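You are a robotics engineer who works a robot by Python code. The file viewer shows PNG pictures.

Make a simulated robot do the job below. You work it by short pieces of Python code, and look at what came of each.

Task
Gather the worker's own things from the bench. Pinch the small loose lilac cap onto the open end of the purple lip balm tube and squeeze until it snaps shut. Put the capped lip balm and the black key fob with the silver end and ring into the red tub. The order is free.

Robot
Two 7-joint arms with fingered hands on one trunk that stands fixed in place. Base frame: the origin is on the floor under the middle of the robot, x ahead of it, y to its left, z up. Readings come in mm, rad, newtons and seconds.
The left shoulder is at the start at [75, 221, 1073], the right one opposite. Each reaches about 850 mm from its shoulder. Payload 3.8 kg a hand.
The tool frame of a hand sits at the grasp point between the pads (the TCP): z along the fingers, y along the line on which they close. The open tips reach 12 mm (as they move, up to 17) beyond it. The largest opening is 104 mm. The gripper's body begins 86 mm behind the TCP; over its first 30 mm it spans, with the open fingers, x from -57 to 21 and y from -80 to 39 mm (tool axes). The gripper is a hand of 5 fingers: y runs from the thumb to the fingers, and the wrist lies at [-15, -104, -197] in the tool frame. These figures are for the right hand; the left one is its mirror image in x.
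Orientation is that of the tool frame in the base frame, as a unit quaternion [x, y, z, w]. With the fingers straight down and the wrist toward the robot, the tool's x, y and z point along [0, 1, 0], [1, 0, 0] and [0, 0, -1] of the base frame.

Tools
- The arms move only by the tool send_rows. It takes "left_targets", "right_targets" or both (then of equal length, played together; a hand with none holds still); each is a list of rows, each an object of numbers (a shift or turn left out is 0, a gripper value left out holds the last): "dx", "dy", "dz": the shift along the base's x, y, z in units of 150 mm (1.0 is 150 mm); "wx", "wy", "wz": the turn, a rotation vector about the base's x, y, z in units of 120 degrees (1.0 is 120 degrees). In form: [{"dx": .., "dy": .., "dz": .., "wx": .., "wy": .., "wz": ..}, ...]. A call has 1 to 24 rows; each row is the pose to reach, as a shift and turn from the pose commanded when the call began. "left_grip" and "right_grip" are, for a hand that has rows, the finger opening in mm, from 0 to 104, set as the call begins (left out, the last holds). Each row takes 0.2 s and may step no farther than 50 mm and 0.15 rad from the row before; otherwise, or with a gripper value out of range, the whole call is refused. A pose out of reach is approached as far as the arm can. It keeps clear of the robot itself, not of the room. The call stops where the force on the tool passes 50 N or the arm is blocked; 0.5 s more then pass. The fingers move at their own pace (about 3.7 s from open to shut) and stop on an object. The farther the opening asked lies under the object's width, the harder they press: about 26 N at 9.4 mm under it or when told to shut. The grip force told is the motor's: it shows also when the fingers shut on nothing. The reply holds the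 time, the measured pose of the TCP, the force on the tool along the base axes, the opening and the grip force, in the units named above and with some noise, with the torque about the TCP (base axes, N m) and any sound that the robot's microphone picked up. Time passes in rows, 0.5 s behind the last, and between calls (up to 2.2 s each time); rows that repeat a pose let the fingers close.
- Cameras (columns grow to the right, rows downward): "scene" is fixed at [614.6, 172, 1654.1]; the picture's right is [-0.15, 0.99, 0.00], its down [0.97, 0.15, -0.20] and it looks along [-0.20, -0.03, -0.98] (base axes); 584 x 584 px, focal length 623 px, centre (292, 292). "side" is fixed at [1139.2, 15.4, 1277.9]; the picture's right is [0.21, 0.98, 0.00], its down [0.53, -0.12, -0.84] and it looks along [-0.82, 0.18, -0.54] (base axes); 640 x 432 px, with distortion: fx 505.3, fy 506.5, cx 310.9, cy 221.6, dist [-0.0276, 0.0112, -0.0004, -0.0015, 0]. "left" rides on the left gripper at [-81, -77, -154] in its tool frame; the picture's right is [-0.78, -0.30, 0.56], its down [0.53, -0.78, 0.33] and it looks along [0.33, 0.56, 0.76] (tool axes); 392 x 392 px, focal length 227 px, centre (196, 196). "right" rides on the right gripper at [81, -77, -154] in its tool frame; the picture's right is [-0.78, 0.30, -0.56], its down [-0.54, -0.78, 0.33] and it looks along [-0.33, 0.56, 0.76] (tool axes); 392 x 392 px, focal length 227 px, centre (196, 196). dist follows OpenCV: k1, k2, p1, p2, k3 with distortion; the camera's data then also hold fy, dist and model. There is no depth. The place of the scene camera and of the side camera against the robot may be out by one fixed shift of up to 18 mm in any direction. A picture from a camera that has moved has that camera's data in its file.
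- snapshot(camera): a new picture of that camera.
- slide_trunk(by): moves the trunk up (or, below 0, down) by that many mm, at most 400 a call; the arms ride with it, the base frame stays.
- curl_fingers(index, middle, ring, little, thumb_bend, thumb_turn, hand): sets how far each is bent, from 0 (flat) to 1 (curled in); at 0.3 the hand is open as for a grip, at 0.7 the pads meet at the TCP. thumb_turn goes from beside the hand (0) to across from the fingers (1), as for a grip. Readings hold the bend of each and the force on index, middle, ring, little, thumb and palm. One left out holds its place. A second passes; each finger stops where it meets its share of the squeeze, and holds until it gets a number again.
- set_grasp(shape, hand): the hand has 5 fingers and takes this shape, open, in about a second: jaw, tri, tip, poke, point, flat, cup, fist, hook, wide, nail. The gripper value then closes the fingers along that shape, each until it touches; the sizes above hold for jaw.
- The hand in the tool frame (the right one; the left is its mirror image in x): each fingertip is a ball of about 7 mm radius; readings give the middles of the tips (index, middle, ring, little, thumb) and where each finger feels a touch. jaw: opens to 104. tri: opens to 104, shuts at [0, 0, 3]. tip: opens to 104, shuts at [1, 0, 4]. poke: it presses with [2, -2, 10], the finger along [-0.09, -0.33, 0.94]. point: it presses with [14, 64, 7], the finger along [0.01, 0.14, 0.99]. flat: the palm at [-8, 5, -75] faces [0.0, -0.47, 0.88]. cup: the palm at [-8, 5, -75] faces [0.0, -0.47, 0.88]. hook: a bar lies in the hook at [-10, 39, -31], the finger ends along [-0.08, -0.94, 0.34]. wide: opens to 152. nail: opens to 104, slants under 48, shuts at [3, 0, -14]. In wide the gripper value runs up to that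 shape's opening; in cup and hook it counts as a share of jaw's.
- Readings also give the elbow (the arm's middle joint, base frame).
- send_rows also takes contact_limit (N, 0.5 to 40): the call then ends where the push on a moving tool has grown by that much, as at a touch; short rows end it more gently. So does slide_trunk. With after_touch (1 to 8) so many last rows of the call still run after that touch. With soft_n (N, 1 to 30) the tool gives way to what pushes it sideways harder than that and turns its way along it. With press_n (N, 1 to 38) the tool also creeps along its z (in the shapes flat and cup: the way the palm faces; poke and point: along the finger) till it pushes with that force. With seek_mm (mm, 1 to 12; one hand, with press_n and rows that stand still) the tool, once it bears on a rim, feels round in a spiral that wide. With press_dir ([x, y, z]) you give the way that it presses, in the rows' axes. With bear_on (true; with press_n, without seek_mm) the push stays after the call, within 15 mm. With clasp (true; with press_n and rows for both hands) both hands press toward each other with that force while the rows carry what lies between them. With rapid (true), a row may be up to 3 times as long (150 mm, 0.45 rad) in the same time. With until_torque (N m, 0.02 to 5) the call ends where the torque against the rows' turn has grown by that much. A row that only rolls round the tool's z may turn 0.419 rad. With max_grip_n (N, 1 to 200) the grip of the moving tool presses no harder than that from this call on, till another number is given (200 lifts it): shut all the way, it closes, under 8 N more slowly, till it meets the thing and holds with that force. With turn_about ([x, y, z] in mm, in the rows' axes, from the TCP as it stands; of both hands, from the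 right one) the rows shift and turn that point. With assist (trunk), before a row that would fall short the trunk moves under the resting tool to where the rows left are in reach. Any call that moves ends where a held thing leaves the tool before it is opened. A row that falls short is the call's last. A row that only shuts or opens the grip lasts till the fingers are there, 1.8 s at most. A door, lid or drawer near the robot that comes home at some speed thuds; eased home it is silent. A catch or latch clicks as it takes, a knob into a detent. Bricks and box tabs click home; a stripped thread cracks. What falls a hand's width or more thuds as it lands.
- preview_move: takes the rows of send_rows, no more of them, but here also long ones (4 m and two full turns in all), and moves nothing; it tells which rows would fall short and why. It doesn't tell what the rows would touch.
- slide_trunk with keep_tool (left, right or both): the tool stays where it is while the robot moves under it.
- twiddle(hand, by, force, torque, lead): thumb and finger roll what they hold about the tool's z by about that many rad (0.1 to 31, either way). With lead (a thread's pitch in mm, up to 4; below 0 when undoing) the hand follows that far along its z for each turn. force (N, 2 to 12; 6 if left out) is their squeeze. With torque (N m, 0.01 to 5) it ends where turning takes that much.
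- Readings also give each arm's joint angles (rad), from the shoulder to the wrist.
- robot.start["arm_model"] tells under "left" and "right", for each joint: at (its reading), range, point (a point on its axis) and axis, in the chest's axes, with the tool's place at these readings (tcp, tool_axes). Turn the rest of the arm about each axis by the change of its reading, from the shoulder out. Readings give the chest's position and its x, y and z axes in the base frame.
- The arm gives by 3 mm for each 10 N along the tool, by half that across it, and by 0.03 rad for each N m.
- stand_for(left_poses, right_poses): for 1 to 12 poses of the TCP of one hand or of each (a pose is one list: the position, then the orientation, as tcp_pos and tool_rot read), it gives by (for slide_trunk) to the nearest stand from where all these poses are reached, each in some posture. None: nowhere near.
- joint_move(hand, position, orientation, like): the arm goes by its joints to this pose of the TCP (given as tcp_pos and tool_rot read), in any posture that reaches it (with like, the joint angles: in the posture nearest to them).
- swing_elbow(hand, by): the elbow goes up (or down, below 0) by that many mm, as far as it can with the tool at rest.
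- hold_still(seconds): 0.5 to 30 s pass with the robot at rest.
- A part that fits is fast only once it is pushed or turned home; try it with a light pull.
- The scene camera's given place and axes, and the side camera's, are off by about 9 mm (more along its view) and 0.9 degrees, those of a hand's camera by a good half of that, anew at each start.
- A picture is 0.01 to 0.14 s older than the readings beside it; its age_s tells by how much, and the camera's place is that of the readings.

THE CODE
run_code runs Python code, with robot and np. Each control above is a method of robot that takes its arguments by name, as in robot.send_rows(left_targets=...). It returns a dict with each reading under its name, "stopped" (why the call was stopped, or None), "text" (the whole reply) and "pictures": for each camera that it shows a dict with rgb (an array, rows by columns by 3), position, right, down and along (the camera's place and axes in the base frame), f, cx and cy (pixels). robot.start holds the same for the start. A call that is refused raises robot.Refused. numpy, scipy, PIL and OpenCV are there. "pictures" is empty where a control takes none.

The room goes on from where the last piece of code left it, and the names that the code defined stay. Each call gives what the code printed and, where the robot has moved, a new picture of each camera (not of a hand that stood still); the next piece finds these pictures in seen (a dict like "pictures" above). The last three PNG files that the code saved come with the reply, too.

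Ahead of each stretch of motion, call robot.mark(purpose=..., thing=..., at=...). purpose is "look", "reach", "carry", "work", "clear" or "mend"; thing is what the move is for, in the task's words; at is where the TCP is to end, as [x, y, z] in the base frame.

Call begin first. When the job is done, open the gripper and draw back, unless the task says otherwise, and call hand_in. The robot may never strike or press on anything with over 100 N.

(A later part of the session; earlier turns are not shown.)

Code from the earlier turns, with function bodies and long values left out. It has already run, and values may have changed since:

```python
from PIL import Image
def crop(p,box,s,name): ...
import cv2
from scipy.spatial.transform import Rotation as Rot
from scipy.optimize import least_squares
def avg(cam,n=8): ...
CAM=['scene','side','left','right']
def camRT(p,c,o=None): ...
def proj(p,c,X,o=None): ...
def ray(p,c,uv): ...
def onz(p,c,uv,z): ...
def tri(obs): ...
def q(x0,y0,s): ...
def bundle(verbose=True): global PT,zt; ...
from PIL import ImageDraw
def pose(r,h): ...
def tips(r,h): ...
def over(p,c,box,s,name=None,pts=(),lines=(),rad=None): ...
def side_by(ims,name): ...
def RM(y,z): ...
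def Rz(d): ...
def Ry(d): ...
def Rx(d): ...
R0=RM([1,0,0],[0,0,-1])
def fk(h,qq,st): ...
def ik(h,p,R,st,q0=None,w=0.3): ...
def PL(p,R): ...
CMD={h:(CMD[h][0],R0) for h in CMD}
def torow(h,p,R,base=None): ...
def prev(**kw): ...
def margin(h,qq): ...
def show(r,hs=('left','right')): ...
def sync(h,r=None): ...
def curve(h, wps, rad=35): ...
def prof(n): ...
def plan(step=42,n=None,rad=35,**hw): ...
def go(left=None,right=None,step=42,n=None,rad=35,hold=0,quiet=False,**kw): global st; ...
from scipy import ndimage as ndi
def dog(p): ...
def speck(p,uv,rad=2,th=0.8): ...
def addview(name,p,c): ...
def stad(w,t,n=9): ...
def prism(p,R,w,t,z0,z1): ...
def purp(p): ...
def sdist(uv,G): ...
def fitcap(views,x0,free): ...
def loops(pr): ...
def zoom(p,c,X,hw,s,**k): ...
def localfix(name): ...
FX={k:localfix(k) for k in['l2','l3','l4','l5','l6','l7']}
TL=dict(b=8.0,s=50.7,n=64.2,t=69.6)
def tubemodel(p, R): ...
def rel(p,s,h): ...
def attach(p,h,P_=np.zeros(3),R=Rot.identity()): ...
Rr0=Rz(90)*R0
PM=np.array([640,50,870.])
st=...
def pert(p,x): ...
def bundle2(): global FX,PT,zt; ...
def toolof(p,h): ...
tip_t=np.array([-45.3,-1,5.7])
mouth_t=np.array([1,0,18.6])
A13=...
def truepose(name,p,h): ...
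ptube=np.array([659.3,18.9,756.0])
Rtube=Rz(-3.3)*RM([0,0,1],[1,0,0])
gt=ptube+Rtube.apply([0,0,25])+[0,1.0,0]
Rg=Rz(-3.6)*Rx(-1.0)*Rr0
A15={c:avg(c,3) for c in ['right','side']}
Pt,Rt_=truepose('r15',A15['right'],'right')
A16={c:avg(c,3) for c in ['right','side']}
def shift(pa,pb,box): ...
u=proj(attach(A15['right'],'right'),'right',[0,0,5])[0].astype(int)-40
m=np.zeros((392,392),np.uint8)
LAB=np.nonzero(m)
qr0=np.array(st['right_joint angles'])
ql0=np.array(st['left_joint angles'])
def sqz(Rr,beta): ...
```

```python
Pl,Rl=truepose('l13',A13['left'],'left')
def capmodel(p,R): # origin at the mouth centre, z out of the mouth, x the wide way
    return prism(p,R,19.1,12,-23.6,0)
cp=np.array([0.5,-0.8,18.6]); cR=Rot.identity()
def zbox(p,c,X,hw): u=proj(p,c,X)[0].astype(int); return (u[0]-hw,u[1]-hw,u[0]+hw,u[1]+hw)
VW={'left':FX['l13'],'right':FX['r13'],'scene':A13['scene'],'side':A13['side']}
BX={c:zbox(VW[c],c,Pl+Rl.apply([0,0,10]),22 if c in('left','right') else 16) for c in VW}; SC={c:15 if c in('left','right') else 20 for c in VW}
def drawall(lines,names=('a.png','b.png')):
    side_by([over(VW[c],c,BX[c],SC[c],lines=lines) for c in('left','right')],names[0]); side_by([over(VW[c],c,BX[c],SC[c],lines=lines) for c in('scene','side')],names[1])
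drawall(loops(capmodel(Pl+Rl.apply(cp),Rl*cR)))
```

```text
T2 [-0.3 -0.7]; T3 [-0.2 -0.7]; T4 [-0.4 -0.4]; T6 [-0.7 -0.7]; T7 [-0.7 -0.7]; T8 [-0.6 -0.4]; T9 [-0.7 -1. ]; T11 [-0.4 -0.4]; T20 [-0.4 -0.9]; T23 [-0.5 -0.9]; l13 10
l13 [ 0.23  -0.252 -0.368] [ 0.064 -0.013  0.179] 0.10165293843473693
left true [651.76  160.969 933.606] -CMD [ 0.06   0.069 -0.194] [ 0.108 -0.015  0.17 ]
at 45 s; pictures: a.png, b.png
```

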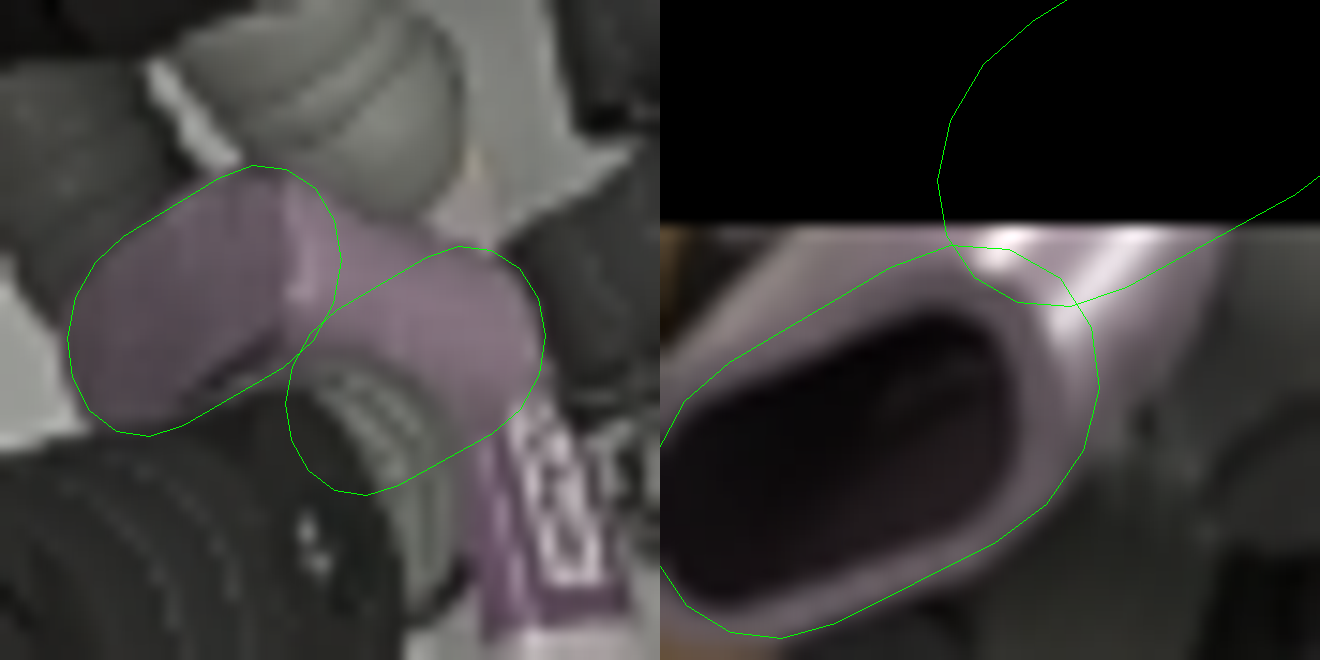

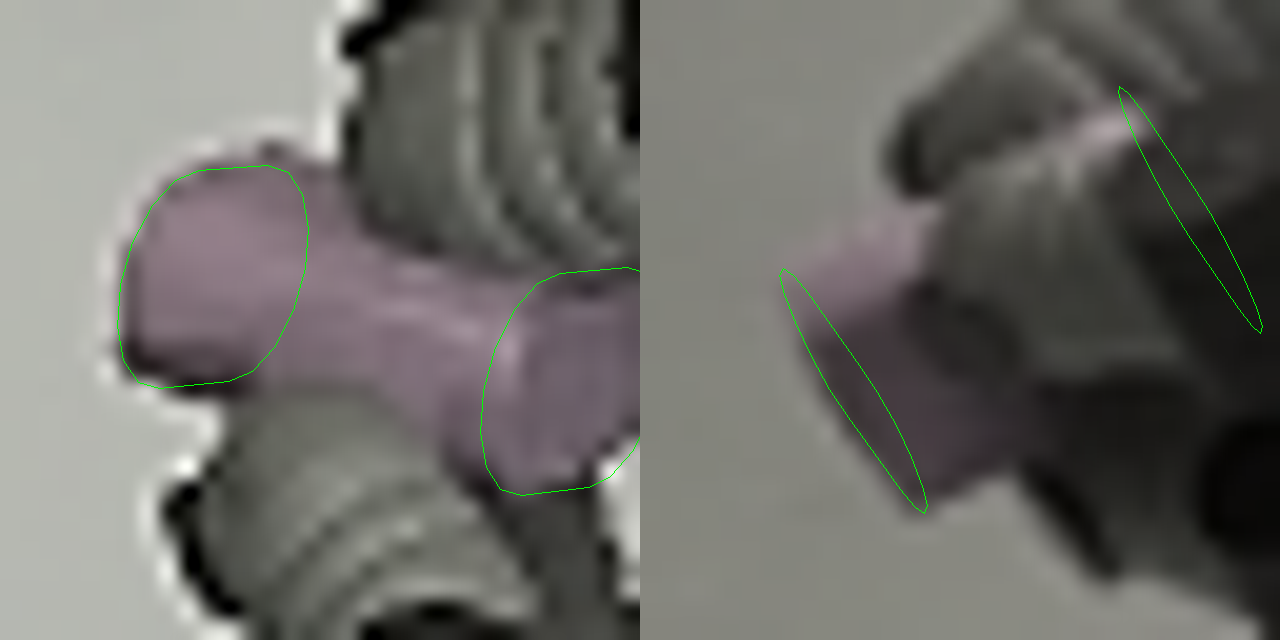

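```python
def darkcontour(p,uv,hw,th,s=8):
    x0,y0=max(int(uv[0])-hw,0),max(int(uv[1])-hw,0)
    g=cv2.resize(p['rgb'][y0:y0+2*hw,x0:x0+2*hw].astype(np.float32).mean(2),None,fx=s,fy=s,interpolation=cv2.INTER_CUBIC)
    lab,_=ndi.label(g<th); k=lab[int((uv[1]-y0)*s),int((uv[0]-x0)*s)]
    c=cv2.findContours((lab==k).astype(np.uint8),cv2.RETR_EXTERNAL,cv2.CHAIN_APPROX_NONE)[0][0][:,0]
    return (c+.5)/s+[x0,y0]
mc=Pl+Rl.apply(cp); C=darkcontour(FX['r13'],proj(FX['r13'],'right',mc)[0],24,62)[::6]
n_=Rl.apply([0,0,1]); Xs=[]
for uv in C:
    t_,d_=ray(FX['r13'],'right',uv); Xs.append(Rl.inv().apply(t_+d_*((mc-t_)@n_)/(d_@n_)-Pl))
Xs=np.array(Xs)
def sd_stad(P2,x):
    c,s=np.cos(x[2]),np.sin(x[2]); d=P2-x[:2]; u=d[:,0]*c+d[:,1]*s; v=-d[:,0]*s+d[:,1]*c
    return np.hypot(np.maximum(abs(u)-(x[3]-x[4])/2,0),v)-x[4]/2
s=least_squares(lambda x:sd_stad(Xs[:,:2],x),[0,0,0,16,9]); print(s.x,np.degrees(s.x[2]),s.fun.std())
# rectified view of the mouth
gx,gy=np.meshgrid(np.linspace(-14,14,560),np.linspace(-10,10,400)); U=proj(FX['r13'],'right',Pl+Rl.apply(np.c_[gx.ravel(),gy.ravel(),np.full(gx.size,18.6)]))-.5
Image.fromarray(cv2.remap(A13['right']['rgb'],U[:,0].reshape(gx.shape).astype(np.float32),U[:,1].reshape(gx.shape).astype(np.float32),cv2.INTER_CUBIC)).save('a.png')
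```

```text
[ 2.034 -1.05  -0.105 16.228  9.151] -6.017905012162965 0.12310988787688686
at 45 s; pictures: a.png
```

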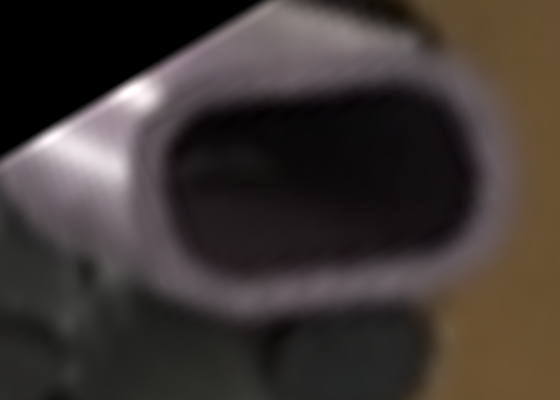

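```python
cp=np.array([1.2,-0.9,18.7]); cR=Rz(-6)
tp=np.array([25.0,-1.3,6.0]); tR=Rot.from_matrix(np.array([[0,1,0],[0,0,-1],[-1,0,0]]).T)   # tube frame in the right tool
tR=Rx(-1)*tR
print((Rg*tR).as_matrix())
Q=Rx(-72)*Rz(-5)*Ry(-95); ev=Q.apply([1,0,0]); PM=np.array([608,48,850.]); Rrm=Q*Rr0
def left_for(Pr,Rr,gap):
    Rt=Rr*tR; tipW=Pr+Rr.apply(tp)+Rt.apply([0,0,TL['t']+gap]); Rcap=Rt*Rx(180); Rl_=Rcap*cR.inv()
    return tipW-Rl_.apply(cp),Rl_
pl_,Rlm=left_for(PM,Rrm,10); print(pl_,np.degrees((Rlm*CMD['left'][1].inv()).magnitude()))
CMD['right']=(CMD['right'][0]+[1.2,1.1,0.9],CMD['right'][1])
rw=[(CMD['right'][0]+[-8,0,24],Rg),(PM-15*ev,Rrm),(PM,Rrm)]; lw=[(pl_+25*ev,Rlm),(pl_,Rlm)]
pl=plan(step=38,rad=30,left=lw,right=rw); print(len(pl['left']))
print(np.round([np.linalg.norm(a[0]+a[1].apply(mouth_t)-b[0]-b[1].apply(tip_t)) for a,b in zip(pl['left'],pl['right'])]))
r=prev(**pl)
if 'every row' in r['text']:
    robot.mark(purpose='carry',thing='purple lip balm tube',at=PM.tolist())
    r=go(left=lw,right=rw,step=38,rad=30)
    A17={c:avg(c,6) for c in CAM}; S17=st; tipW=PM+Rrm.apply(tip_t)
    side_by([zoom(A17[c],c,tipW,50,7) for c in['scene','side']],'a.png')
    side_by([zoom(A17[c],c,tipW,50,7) for c in['left','right']],'b.png')
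    print(shift(A16['right'],A17['right'],LAB))
```

```text
[[ 0.063 -0.     0.998]
 [ 0.998 -0.    -0.063]
 [ 0.     1.     0.   ]]
[608.152 117.208 875.218] 21.731009853380133
22
[211. 201. 191. 183. 173. 162. 152. 142. 132. 121. 112. 102.  92.  83.  75.  66.  55.  44.  34.  27.  15.   9.]
every row is in reach
left fingertips at the last pose, as now bent (base frame): [[615.0, 112.0, 884.0], [619.0, 117.0, 866.0], [602.0, 186.0, 870.0], [603.0, 195.0, 860.0], [597.0, 114.0, 872.0]]
right fingertips at the last pose, as now bent (base frame): [[614.0, 44.0, 836.0], [612.0, 60.0, 841.0], [540.0, 66.0, 856.0], [534.0, 77.0, 860.0], [610.0, 43.0, 865.0]]
left err [1.  0.3 0.2] [-0.04 -0.09  0.1 ]
right err [-0.1 -1.9  1.4] [0.19 0.22 0.02]
t 50.1 stopped: None
  left_tcp_pos [609.2, 117.5, 875.4]
  left_tool_rot [0.601, 0.538, -0.352, 0.476]
  left_contact_force [-0.2, 0.1, 0.1]
  left_ft_torque [-0.01, 0.01, -0.02]
  left_grip_width 5.6
  left_gripper_force 16.0
  left_shape tri
  left_bend [0.69, 0.69, 1.0, 1.0, 0.67, 1.0]
  left_finger forces [7.3, 8.2, 0.0, 0.0, 14.7, 0.1]
  left_fingertips [[-8.2, 8.8, 3.7], [10.5, 9.2, 3.6], [25.0, -4.4, -64.2], [37.0, -5.7, -70.3], [0.1, -11.0, 2.6]]
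  left_touch [[-6.4, 4.4, 3.4], [9.1, 5.0, 3.9], None, None, [2.1, -6.0, 2.9]]
  left_joint angles [0.937, 0.885, -0.127, 2.129, 1.48, -0.763, 0.97]
  left_elbow [252.2, 444.8, 720.7]
  right_tcp_pos [607.9, 46.1, 851.4]
  right_tool_rot [-0.409, 0.529, -0.421, 0.613]
  right_contact_force [-0.3, -0.4, 0.0]
  right_ft_torque [-0.02, 0.04, 0.02]
  right_grip_width 15.1
  right_gripper_force 7.0
  right_shape tri
  right_bend [0.65, 0.65, 1.0, 1.0, 0.64, 1.0]
  right_finger forces [3.0, 2.7, 0.0, 0.0, 5.5, 0.0]
  right_fingertips [[8.9, 14.1, 3.9], [-8.8, 13.2, 2.6], [-25.2, -4.8, -66.1], [-37.8, -5.8, -71.2], [-0.2, -14.7, 3.4]]
  right_touch [[8.6, 9.5, 5.6], [-8.1, 9.1, 4.7], None, None, [0.4, -9.7, 4.2]]
  right_joint angles [2.325, 0.414, -1.595, 2.136, 0.724, -1.435, -1.229]
  right_elbow [421.8, -308.3, 947.3]
  left joints allow a turn about the tool's z of [3.491, -2.443]
  right joints allow a turn about the tool's z of [4.189, -1.745]
  chest position [115.0, 0.6, 900.6]
[ 0.067 -0.111]
at 50 s; pictures: scene, right, left, side, a.png, b.png
```

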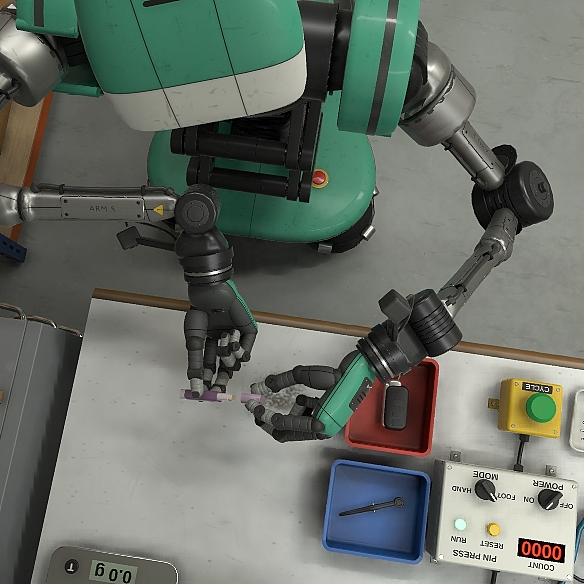

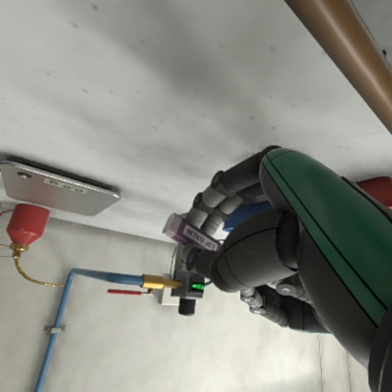

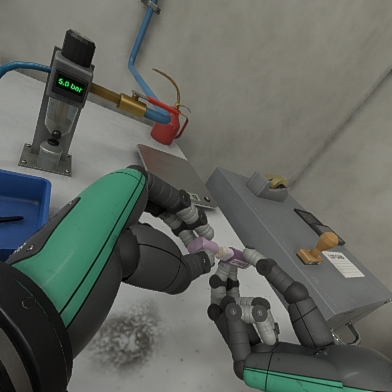

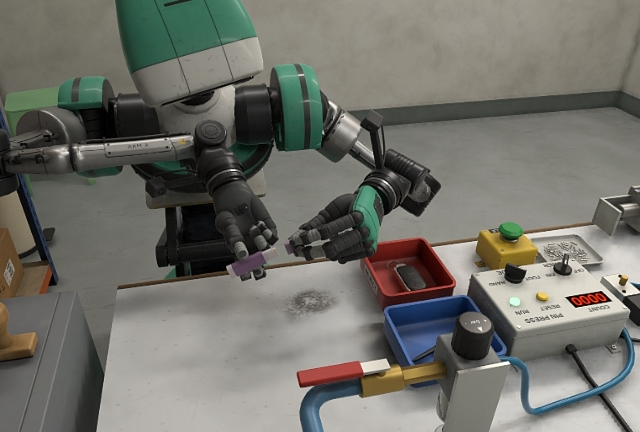

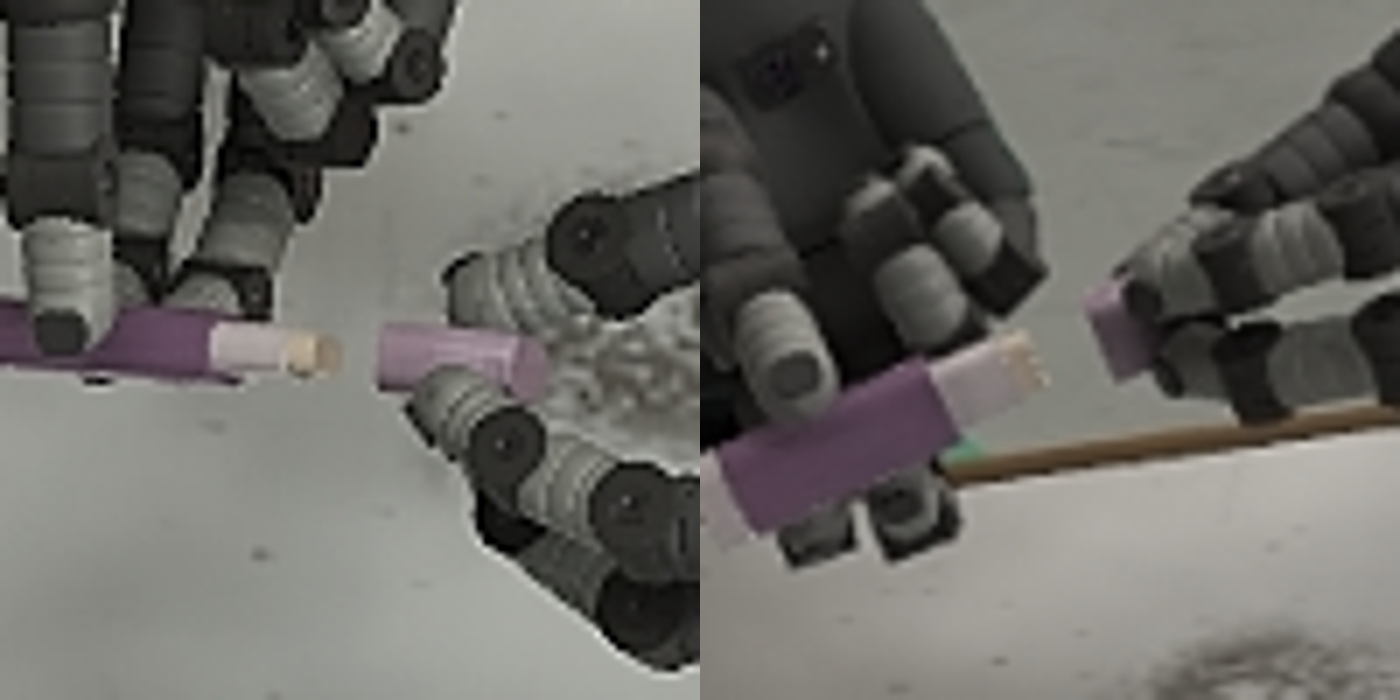

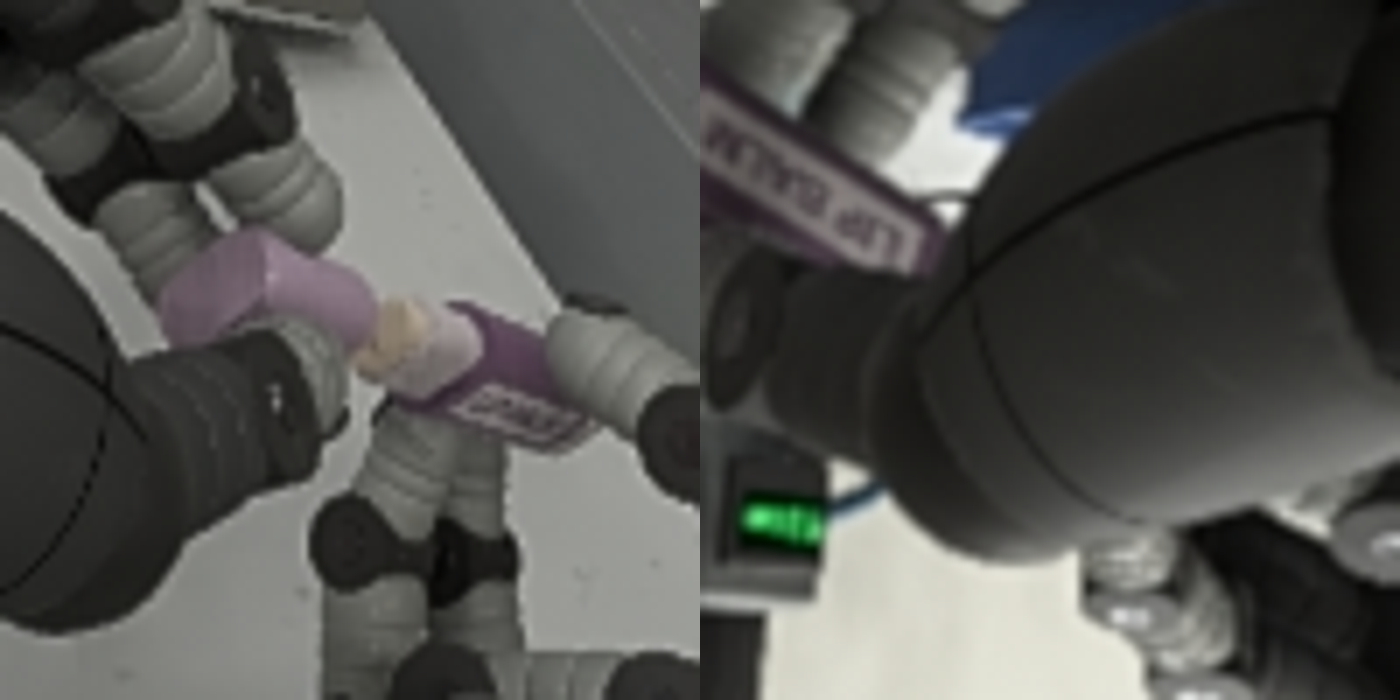

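```python
RtW=Rrm*tR; tW=PM+Rrm.apply(tp)
def rect(p,c,z0=-5,z1=108,hw=16,s=12):
    R,t=camRT(p,c); v=t-(tW+RtW.apply([0,0,72])); n=np.cross(ev,v); n/=np.linalg.norm(n)
    gz,gn=np.meshgrid(np.arange(z0*s,z1*s)/s,np.arange(-hw*s,hw*s)/s)
    U=proj(p,c,tW+gz.reshape(-1,1)*ev+gn.reshape(-1,1)*n)-.5
    im=cv2.remap(p['rgb'],U[:,0].reshape(gz.shape).astype(np.float32),U[:,1].reshape(gz.shape).astype(np.float32),cv2.INTER_CUBIC)
    return im,RtW.inv().apply(n)
def edges(im,za,zb,guess,z0=-5,hw=16,s=12,w=2.2):
    pr_=im[:,int((za-z0)*s):int((zb-z0)*s)].astype(float).mean(1); g=np.linalg.norm(np.gradient(ndi.gaussian_filter1d(pr_,3,axis=0),axis=0),axis=1); n=np.arange(-hw*s,hw*s)/s; o=[]
    for x in guess:
        m=abs(n-x)<w; o.append(n[m][g[m].argmax()])
    return np.round(o,2),'mid',round(np.mean(o),2),'w',round(o[1]-o[0],2)
def grid(im,z0=-5,hw=16,s=12):
    I=Image.fromarray(im); d=ImageDraw.Draw(I)
    for z in range(0,110,10):
        d.text(((z-z0)*s,0),str(z),fill=(255,255,0))
        for n in range(-12,13,2): d.ellipse([(z-z0)*s-1,(n+hw)*s-1,(z-z0)*s+1,(n+hw)*s+1],fill=(0,255,0) if n else (255,0,0))
    return np.array(I)
Pl,Rl=truepose('l17',A17['left'],'left')
RI={c:rect(p,c) for c,p in[('scene',A17['scene']),('side',A17['side']),('left',FX['l17'])]}
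Image.fromarray(np.vstack([grid(v[0]) for v in RI.values()])).save('a.png')
for c,v in RI.items(): print(c,v[1])
VW={'left':FX['l17'],'right':attach(A17['right'],'right',PM,Rrm),'scene':A17['scene'],'side':A17['side']}
BX={c:zbox(VW[c],c,tW+ev*(60 if c!='right' else 25),40) for c in VW}; SC={c:9 for c in VW}
drawall(loops(capmodel(pl_+Rlm.apply(cp),Rlm*cR))+loops(tubemodel(tW,RtW)),('b.png','c.png'))
```

```text
T2 [-0.6  1.8]; T3 [-0.6  1.6]; l17 2
l17 [-0.892  0.569 -0.717] [ 0.057  0.052 -0.013] 0.03918409240317712
left true [609.408 116.746 874.969] -CMD [ 1.256 -0.461 -0.249] [-0.095  0.024  0.124]
scene [ 0.123 -0.992  0.   ]
side [ 0.844 -0.536  0.   ]
left [-0.741 -0.671 -0.   ]
at 50 s; pictures: a.png, b.png, c.png
```

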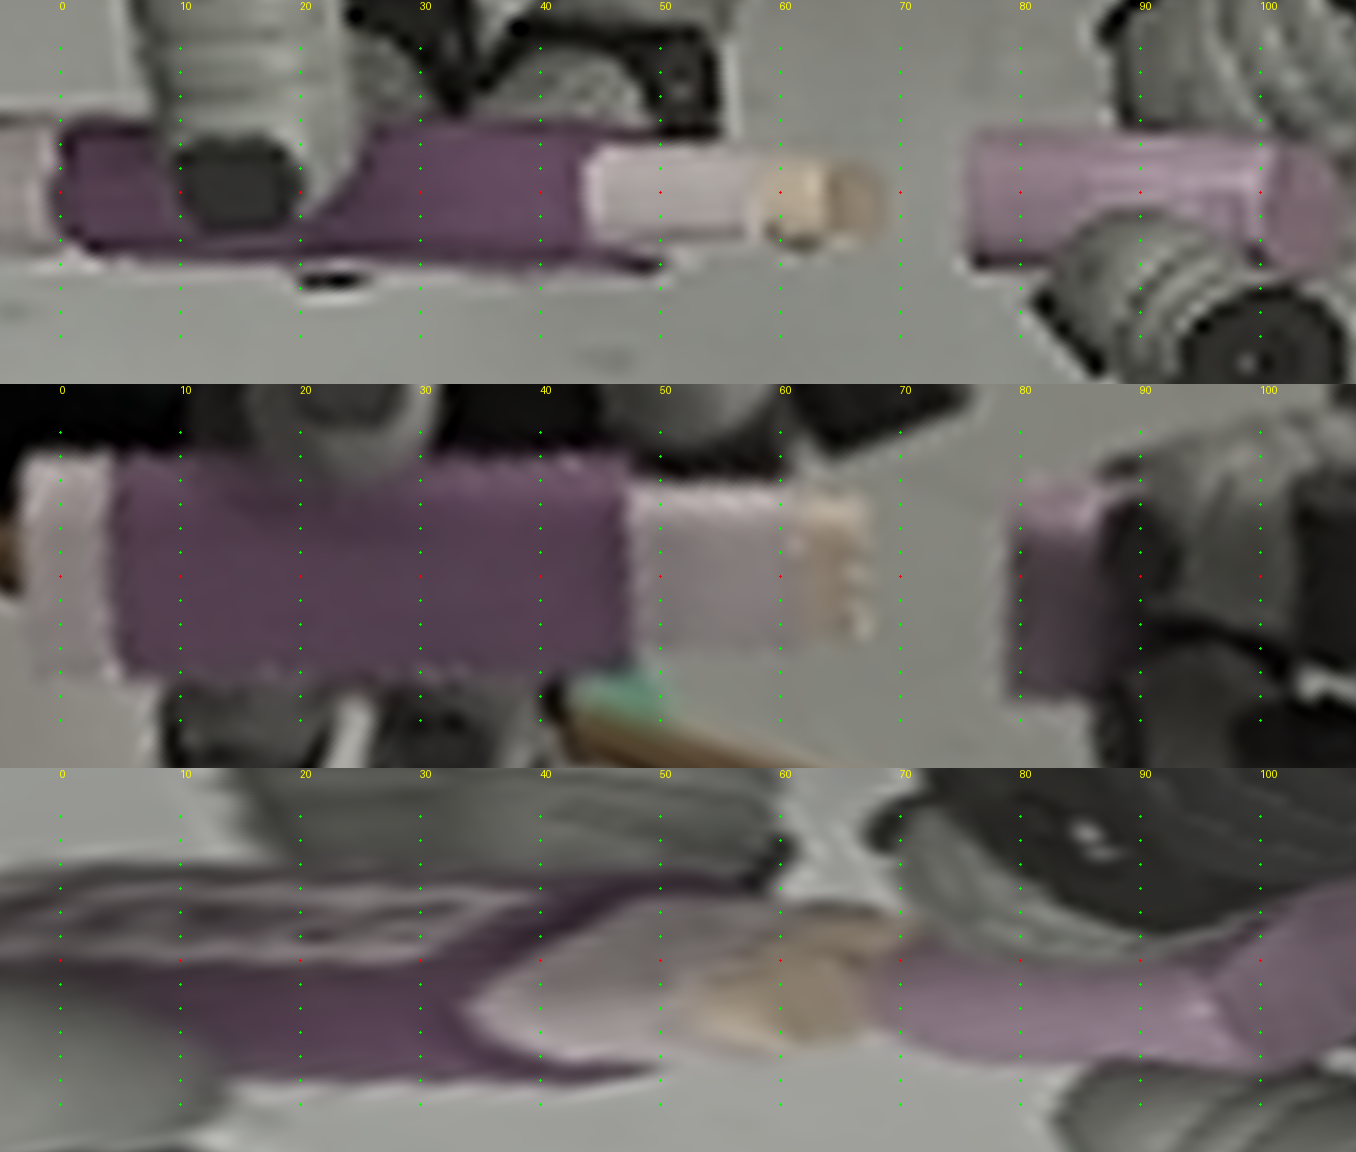

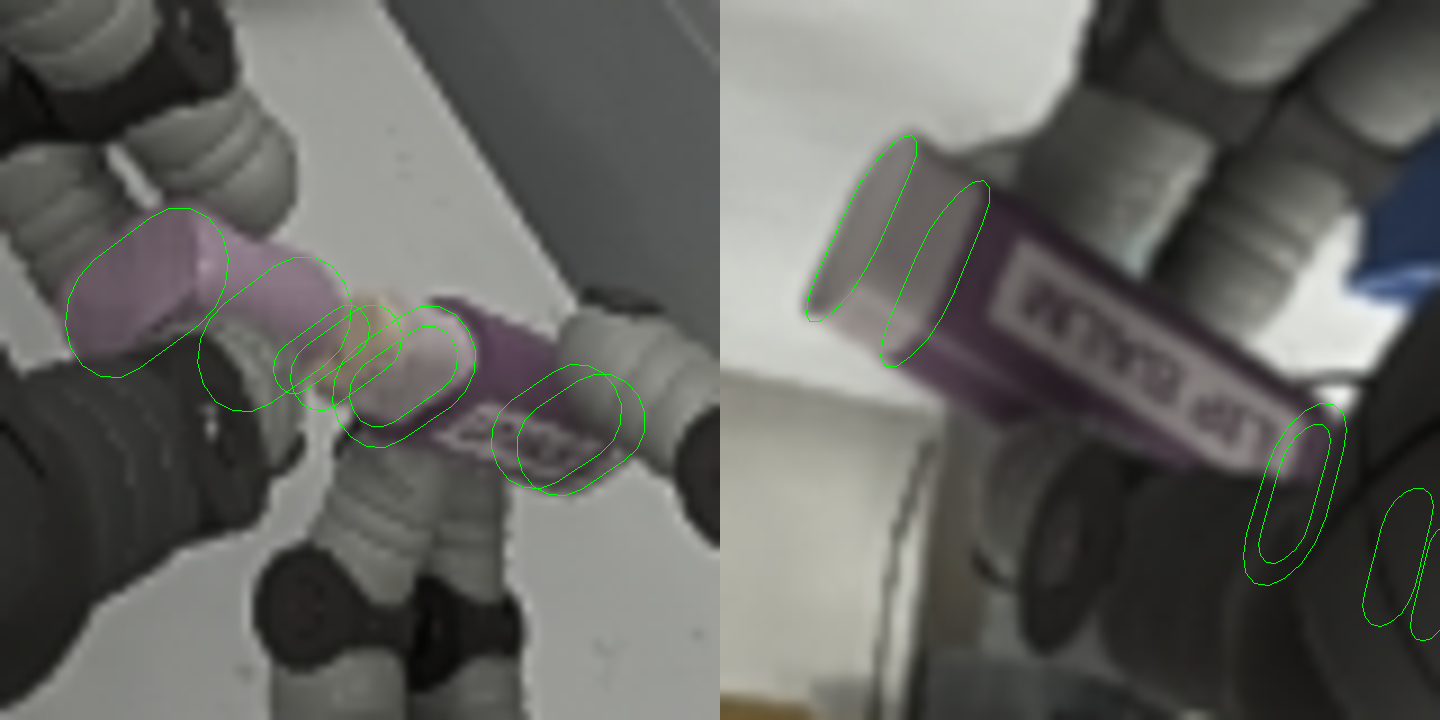

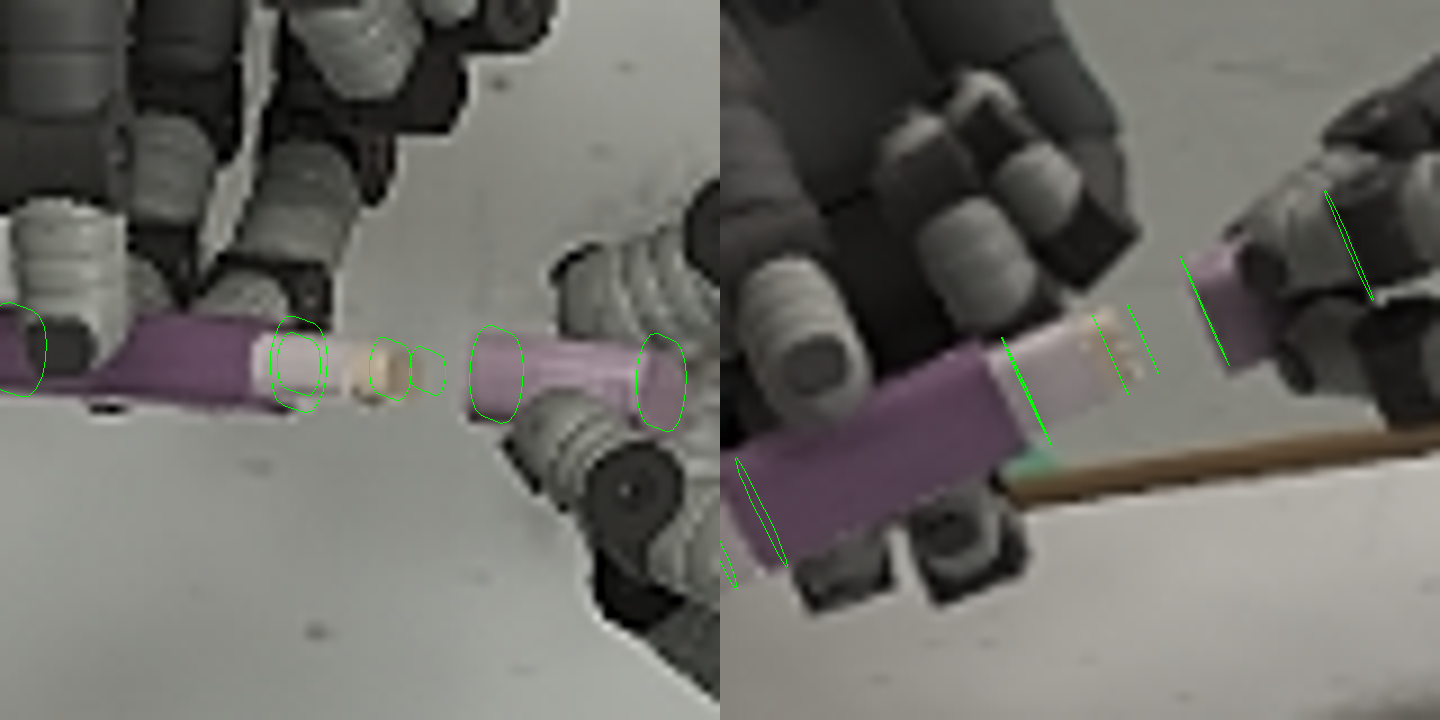

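```python
seat=CMD['left'][0]+RtW.apply([-2.35,-0.08,-31.7])
robot.mark(purpose='carry',thing='lilac cap',at=seat.tolist())
r=go(left=[(CMD['left'][0]+RtW.apply([-2.35,-0.08,-10.2]),Rlm)],n=3,quiet=True); print(r['left_contact_force'],r['right_contact_force'],r['right_finger forces'])
def look(name='a.png',n=5):
    global RI,AA
    AA={c:avg(c,n) for c in CAM}
    RI={c:rect(p,c) for c,p in[('scene',AA['scene']),('side',AA['side']),('left',attach(AA['left'],'left',CMD['left'][0]+[1.2,-0.4,-0.2],CMD['left'][1]))]}
    Image.fromarray(np.vstack([grid(v[0]) for v in RI.values()])).save(name)
    print('tube shift in right cam',shift(A17['right'],AA['right'],LAB))
look()
print('scene',edges(RI['scene'][0],30,42,[-6,6]),edges(RI['scene'][0],56,62,[-3.5,4]),edges(RI['scene'][0],68,71,[-6,6]))
print('side',edges(RI['side'][0],33,40,[-10,8]),edges(RI['side'][0],52,60,[-7.6,6]),edges(RI['side'][0],70.5,75,[-10,8]))
```

```text
left err [0.8 0.3 0.7] [-0.26  0.03 -0.01]
[-0.1, -0.4, -0.4] [0.8, 0.4, -0.1] [2.5, 2.7, 0.0, 0.0, 5.3, 0.0]
tube shift in right cam [ 0.451 -0.597]
scene (array([-7.92,  6.08]), 'mid', np.float64(-0.92), 'w', np.float64(14.0)) (array([-2.17,  5.08]), 'mid', np.float64(1.46), 'w', np.float64(7.25)) (array([-4.92,  5.67]), 'mid', np.float64(0.38), 'w', np.float64(10.58))
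side (array([-9.25, 10.17]), 'mid', np.float64(0.46), 'w', np.float64(19.42)) (array([-6.75,  7.5 ]), 'mid', np.float64(0.38), 'w', np.float64(14.25)) (array([-12.17,   7.75]), 'mid', np.float64(-2.21), 'w', np.float64(19.92))
at 51 s; pictures: scene, left, side, a.png
```

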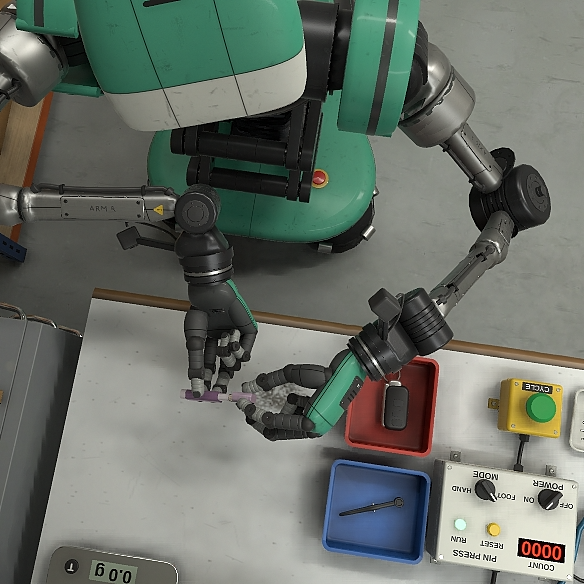

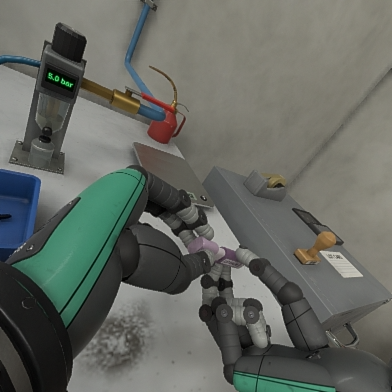

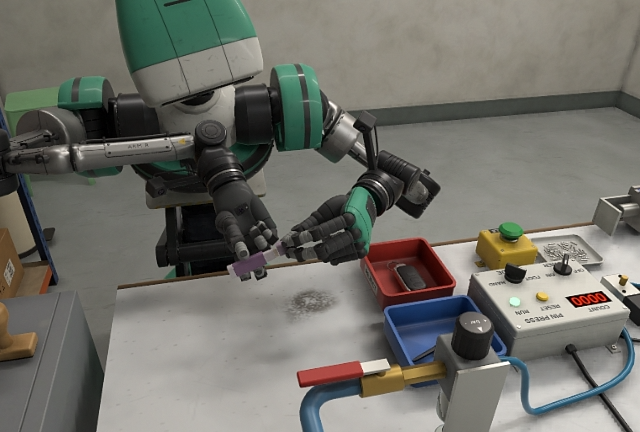

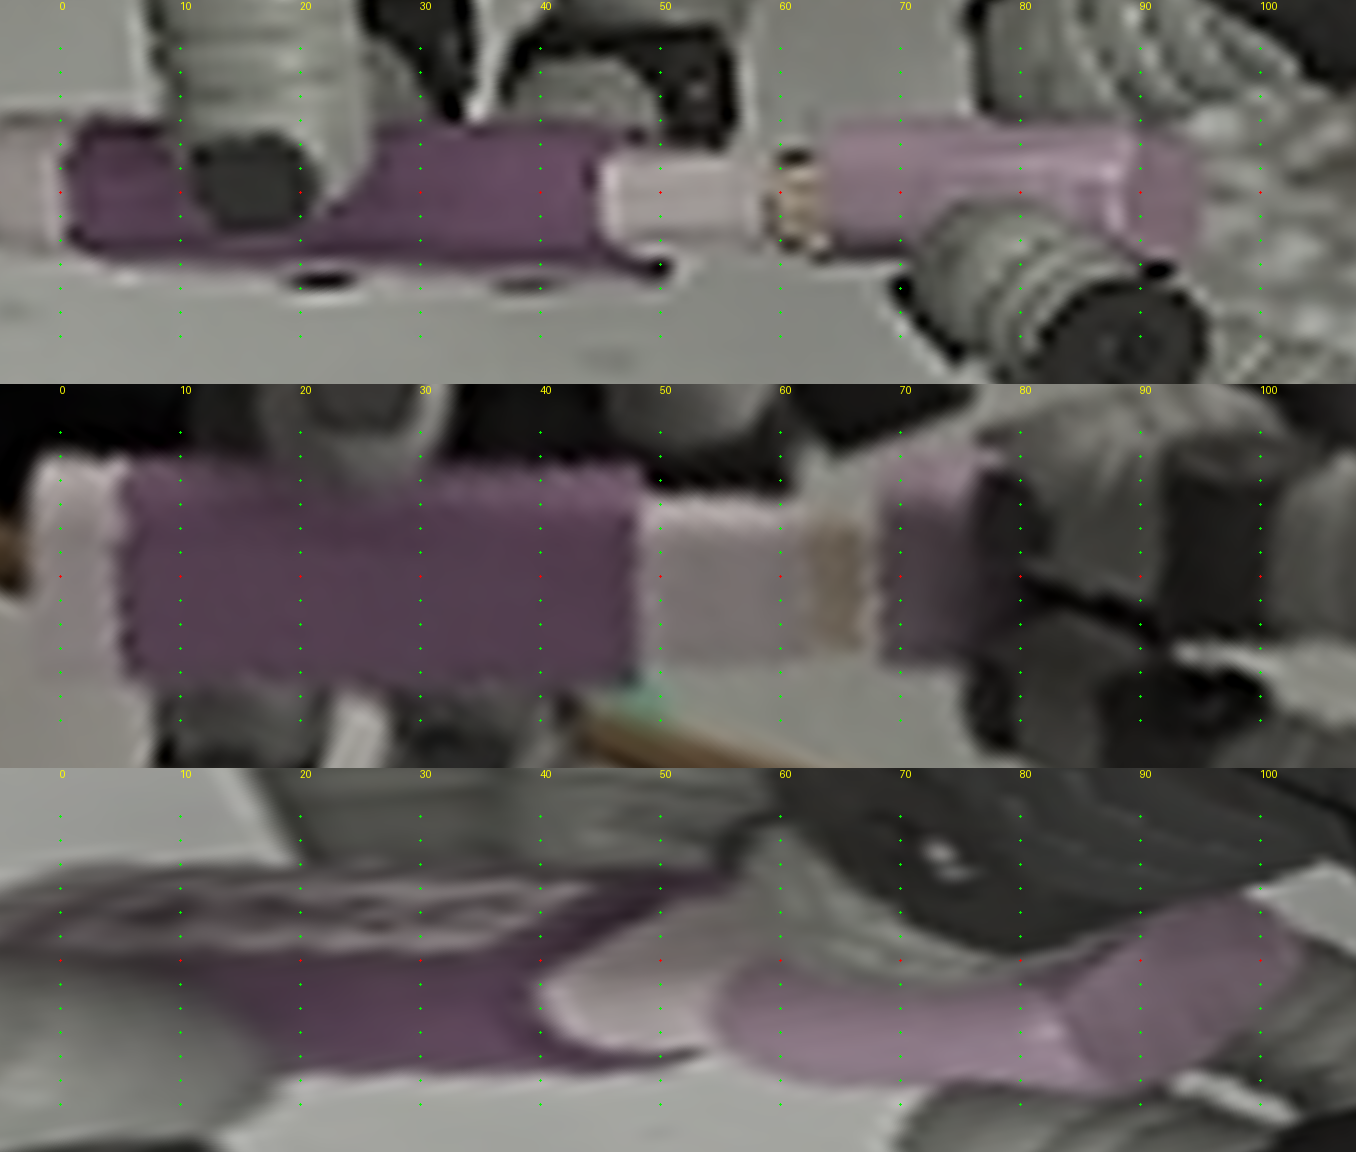

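```python
A18=AA
look()
print(shift(A18['right'],AA['right'],LAB))
side_by([zoom(attach(A['right'],'right'),'right',[0,0,5],34,7) for A in (A16,A17,AA)],'b.png')
side_by([zoom(attach(A['left'],'left'),'left',[0,0,15],34,7) for A in (A13,A17,AA)],'c.png')
def polymask(pts,u,s):
    m=np.zeros((392,392),np.uint8); cv2.fillPoly(m,[np.round(np.array(pts)/s+u-.5).astype(np.int32)],1); return np.nonzero(m)
TH=polymask([(280,440),(350,440),(350,540),(280,540)],u,8); MI=polymask([(450,110),(560,130),(520,220),(430,200)],u,8); IX=polymask([(330,50),(450,70),(410,150),(310,120)],u,8)
for nm,M in(('thumb',TH),('middle',MI),('index',IX)): print(nm,shift(A17['right'],AA['right'],M))
show(st)
```

```text
tube shift in right cam [ 0.452 -0.595]
[0.003 0.004]
thumb [ 0.955 -0.229]
middle [0.491 0.231]
index [-0.587 -0.358]
t 51.0 stopped: None
  left_tcp_pos [609.8, 107.1, 875.1]
  left_tool_rot [0.6, 0.537, -0.354, 0.476]
  left_contact_force [-0.1, -0.4, -0.4]
  left_ft_torque [-0.02, 0.0, 0.02]
  left_grip_width 5.6
  left_gripper_force 16.3
  left_shape tri
  left_bend [0.69, 0.69, 1.0, 1.0, 0.67, 1.0]
  left_finger forces [7.3, 8.3, 0.1, 0.0, 14.7, 0.0]
  left_fingertips [[-8.2, 8.8, 3.7], [10.5, 9.2, 3.6], [25.0, -4.4, -64.2], [37.0, -5.7, -70.3], [0.1, -11.0, 2.6]]
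  left_touch [[-6.1, 3.7, 3.4], [9.0, 4.6, 3.7], None, None, [2.6, -6.4, 2.8]]
  left_joint angles [0.96, 0.869, -0.162, 2.14, 1.433, -0.757, 1.009]
  left_elbow [254.8, 440.1, 720.4]
  right_tcp_pos [607.8, 46.2, 851.2]
  right_tool_rot [-0.409, 0.529, -0.421, 0.612]
  right_contact_force [0.8, 0.4, -0.1]
  right_ft_torque [0.02, -0.01, -0.01]
  right_grip_width 14.8
  right_gripper_force 7.1
  right_shape tri
  right_bend [0.65, 0.64, 1.0, 1.0, 0.64, 1.0]
  right_finger forces [2.5, 2.7, 0.0, 0.0, 5.3, 0.0]
  right_fingertips [[8.1, 14.0, 4.3], [-8.7, 13.8, 3.5], [-24.5, -5.0, -64.3], [-37.8, -5.8, -71.2], [-0.8, -15.0, 3.4]]
  right_touch [[8.9, 8.9, 6.7], [-9.1, 8.8, 5.9], None, None, [-1.0, -9.9, 6.1]]
  right_joint angles [2.325, 0.414, -1.595, 2.136, 0.724, -1.435, -1.229]
  right_elbow [421.8, -308.3, 947.3]
  left joints allow a turn about the tool's z of [3.491, -2.443]
  chest position [115.0, 0.6, 900.5]
at 51 s; pictures: a.png, b.png, c.png
```

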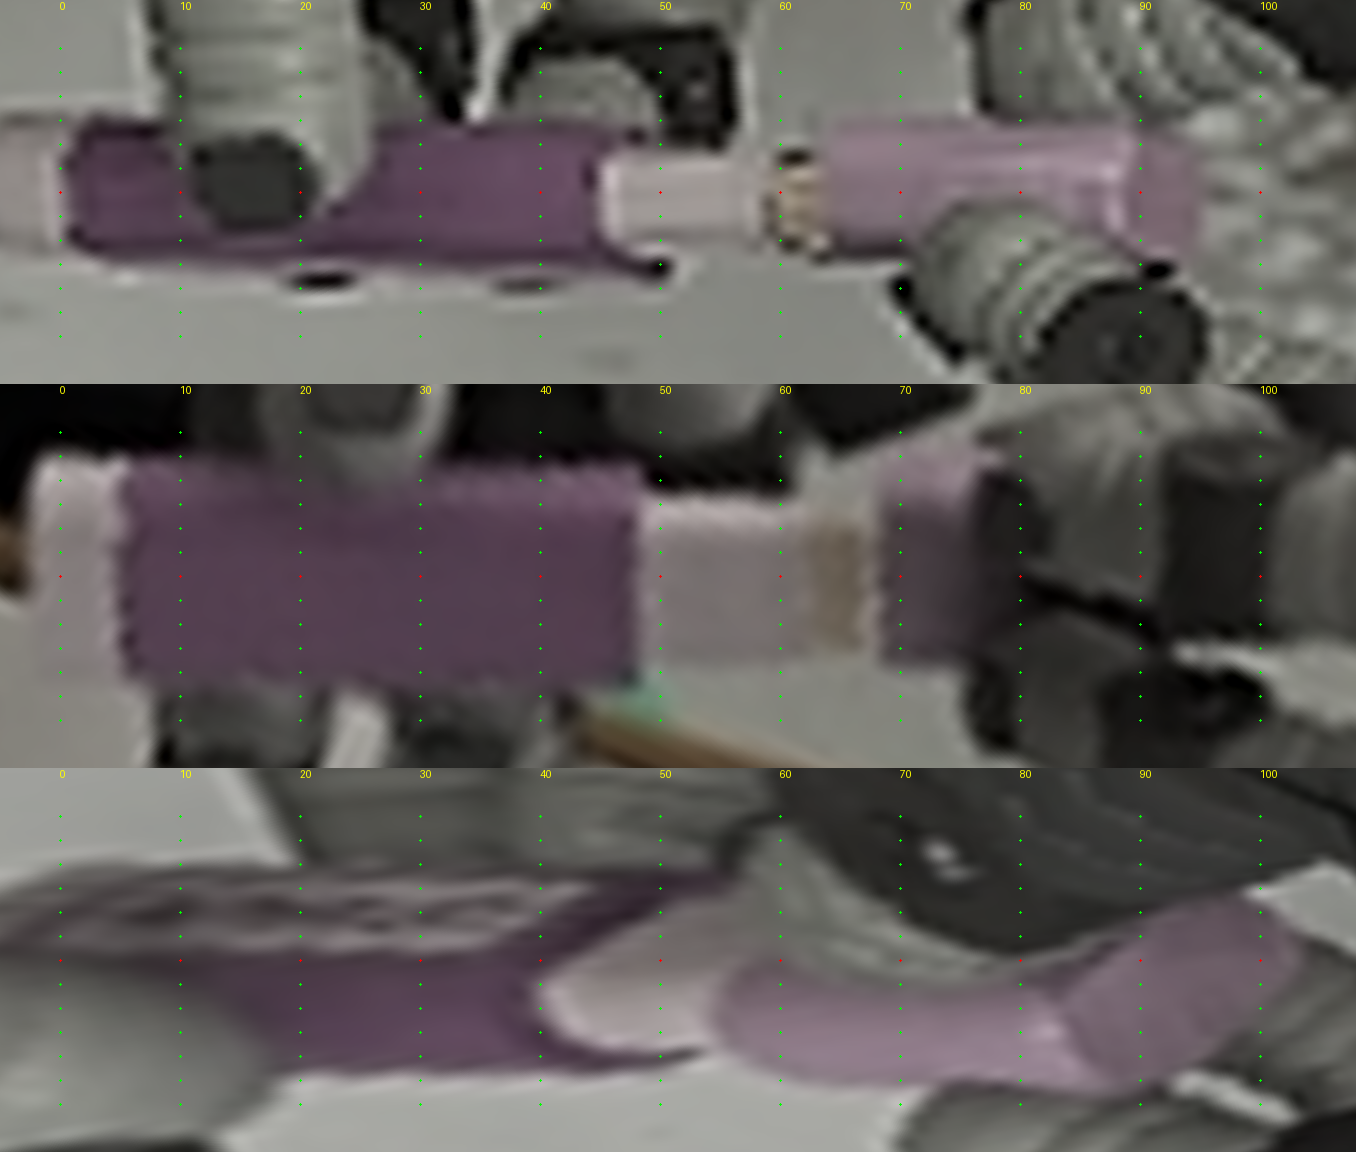

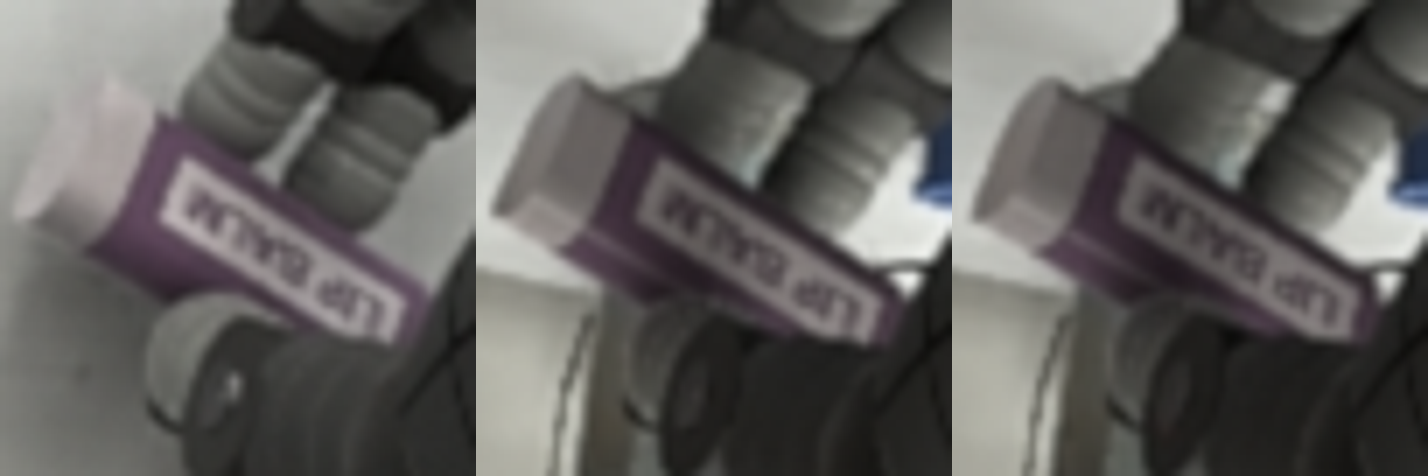

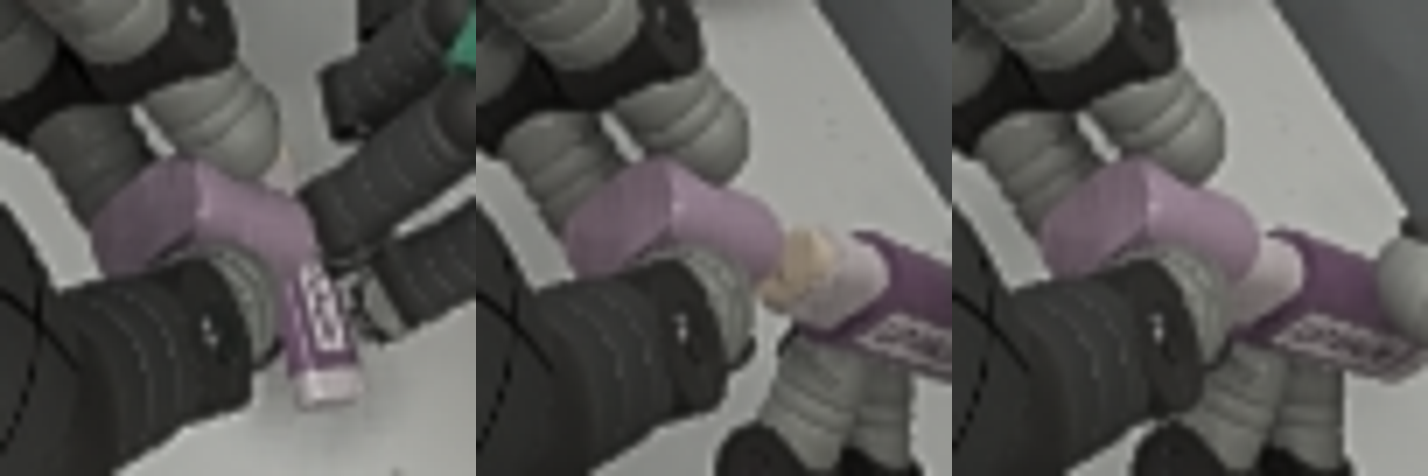

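```python
r=go(left=[(CMD['left'][0]+RtW.apply([2.2,-0.35,0]),Rlm)],n=2,quiet=True); print(r['left_contact_force'],r['right_contact_force'],r['right_finger forces'],r['right_fingertips'],r['right_touch'],r['right_grip_width'])
look()
```

```text
left err [ 0.5 -0.1  0.6] [-0.05  0.    0.23]
[-0.3, 0.8, 0.0] [0.9, -0.5, 1.0] [2.7, 2.8, 0.0, 0.0, 5.2, 0.0] [[8.1, 14.0, 4.3], [-8.7, 13.8, 3.5], [-24.5, -5.0, -64.3], [-37.8, -5.8, -71.2], [-0.8, -15.0, 3.4]] [[9.3, 8.5, 5.9], [-8.9, 8.7, 6.3], None, None, [-0.8, -10.6, 4.7]] 14.8
tube shift in right cam [ 0.467 -0.637]
at 52 s; pictures: scene, side, a.png
```

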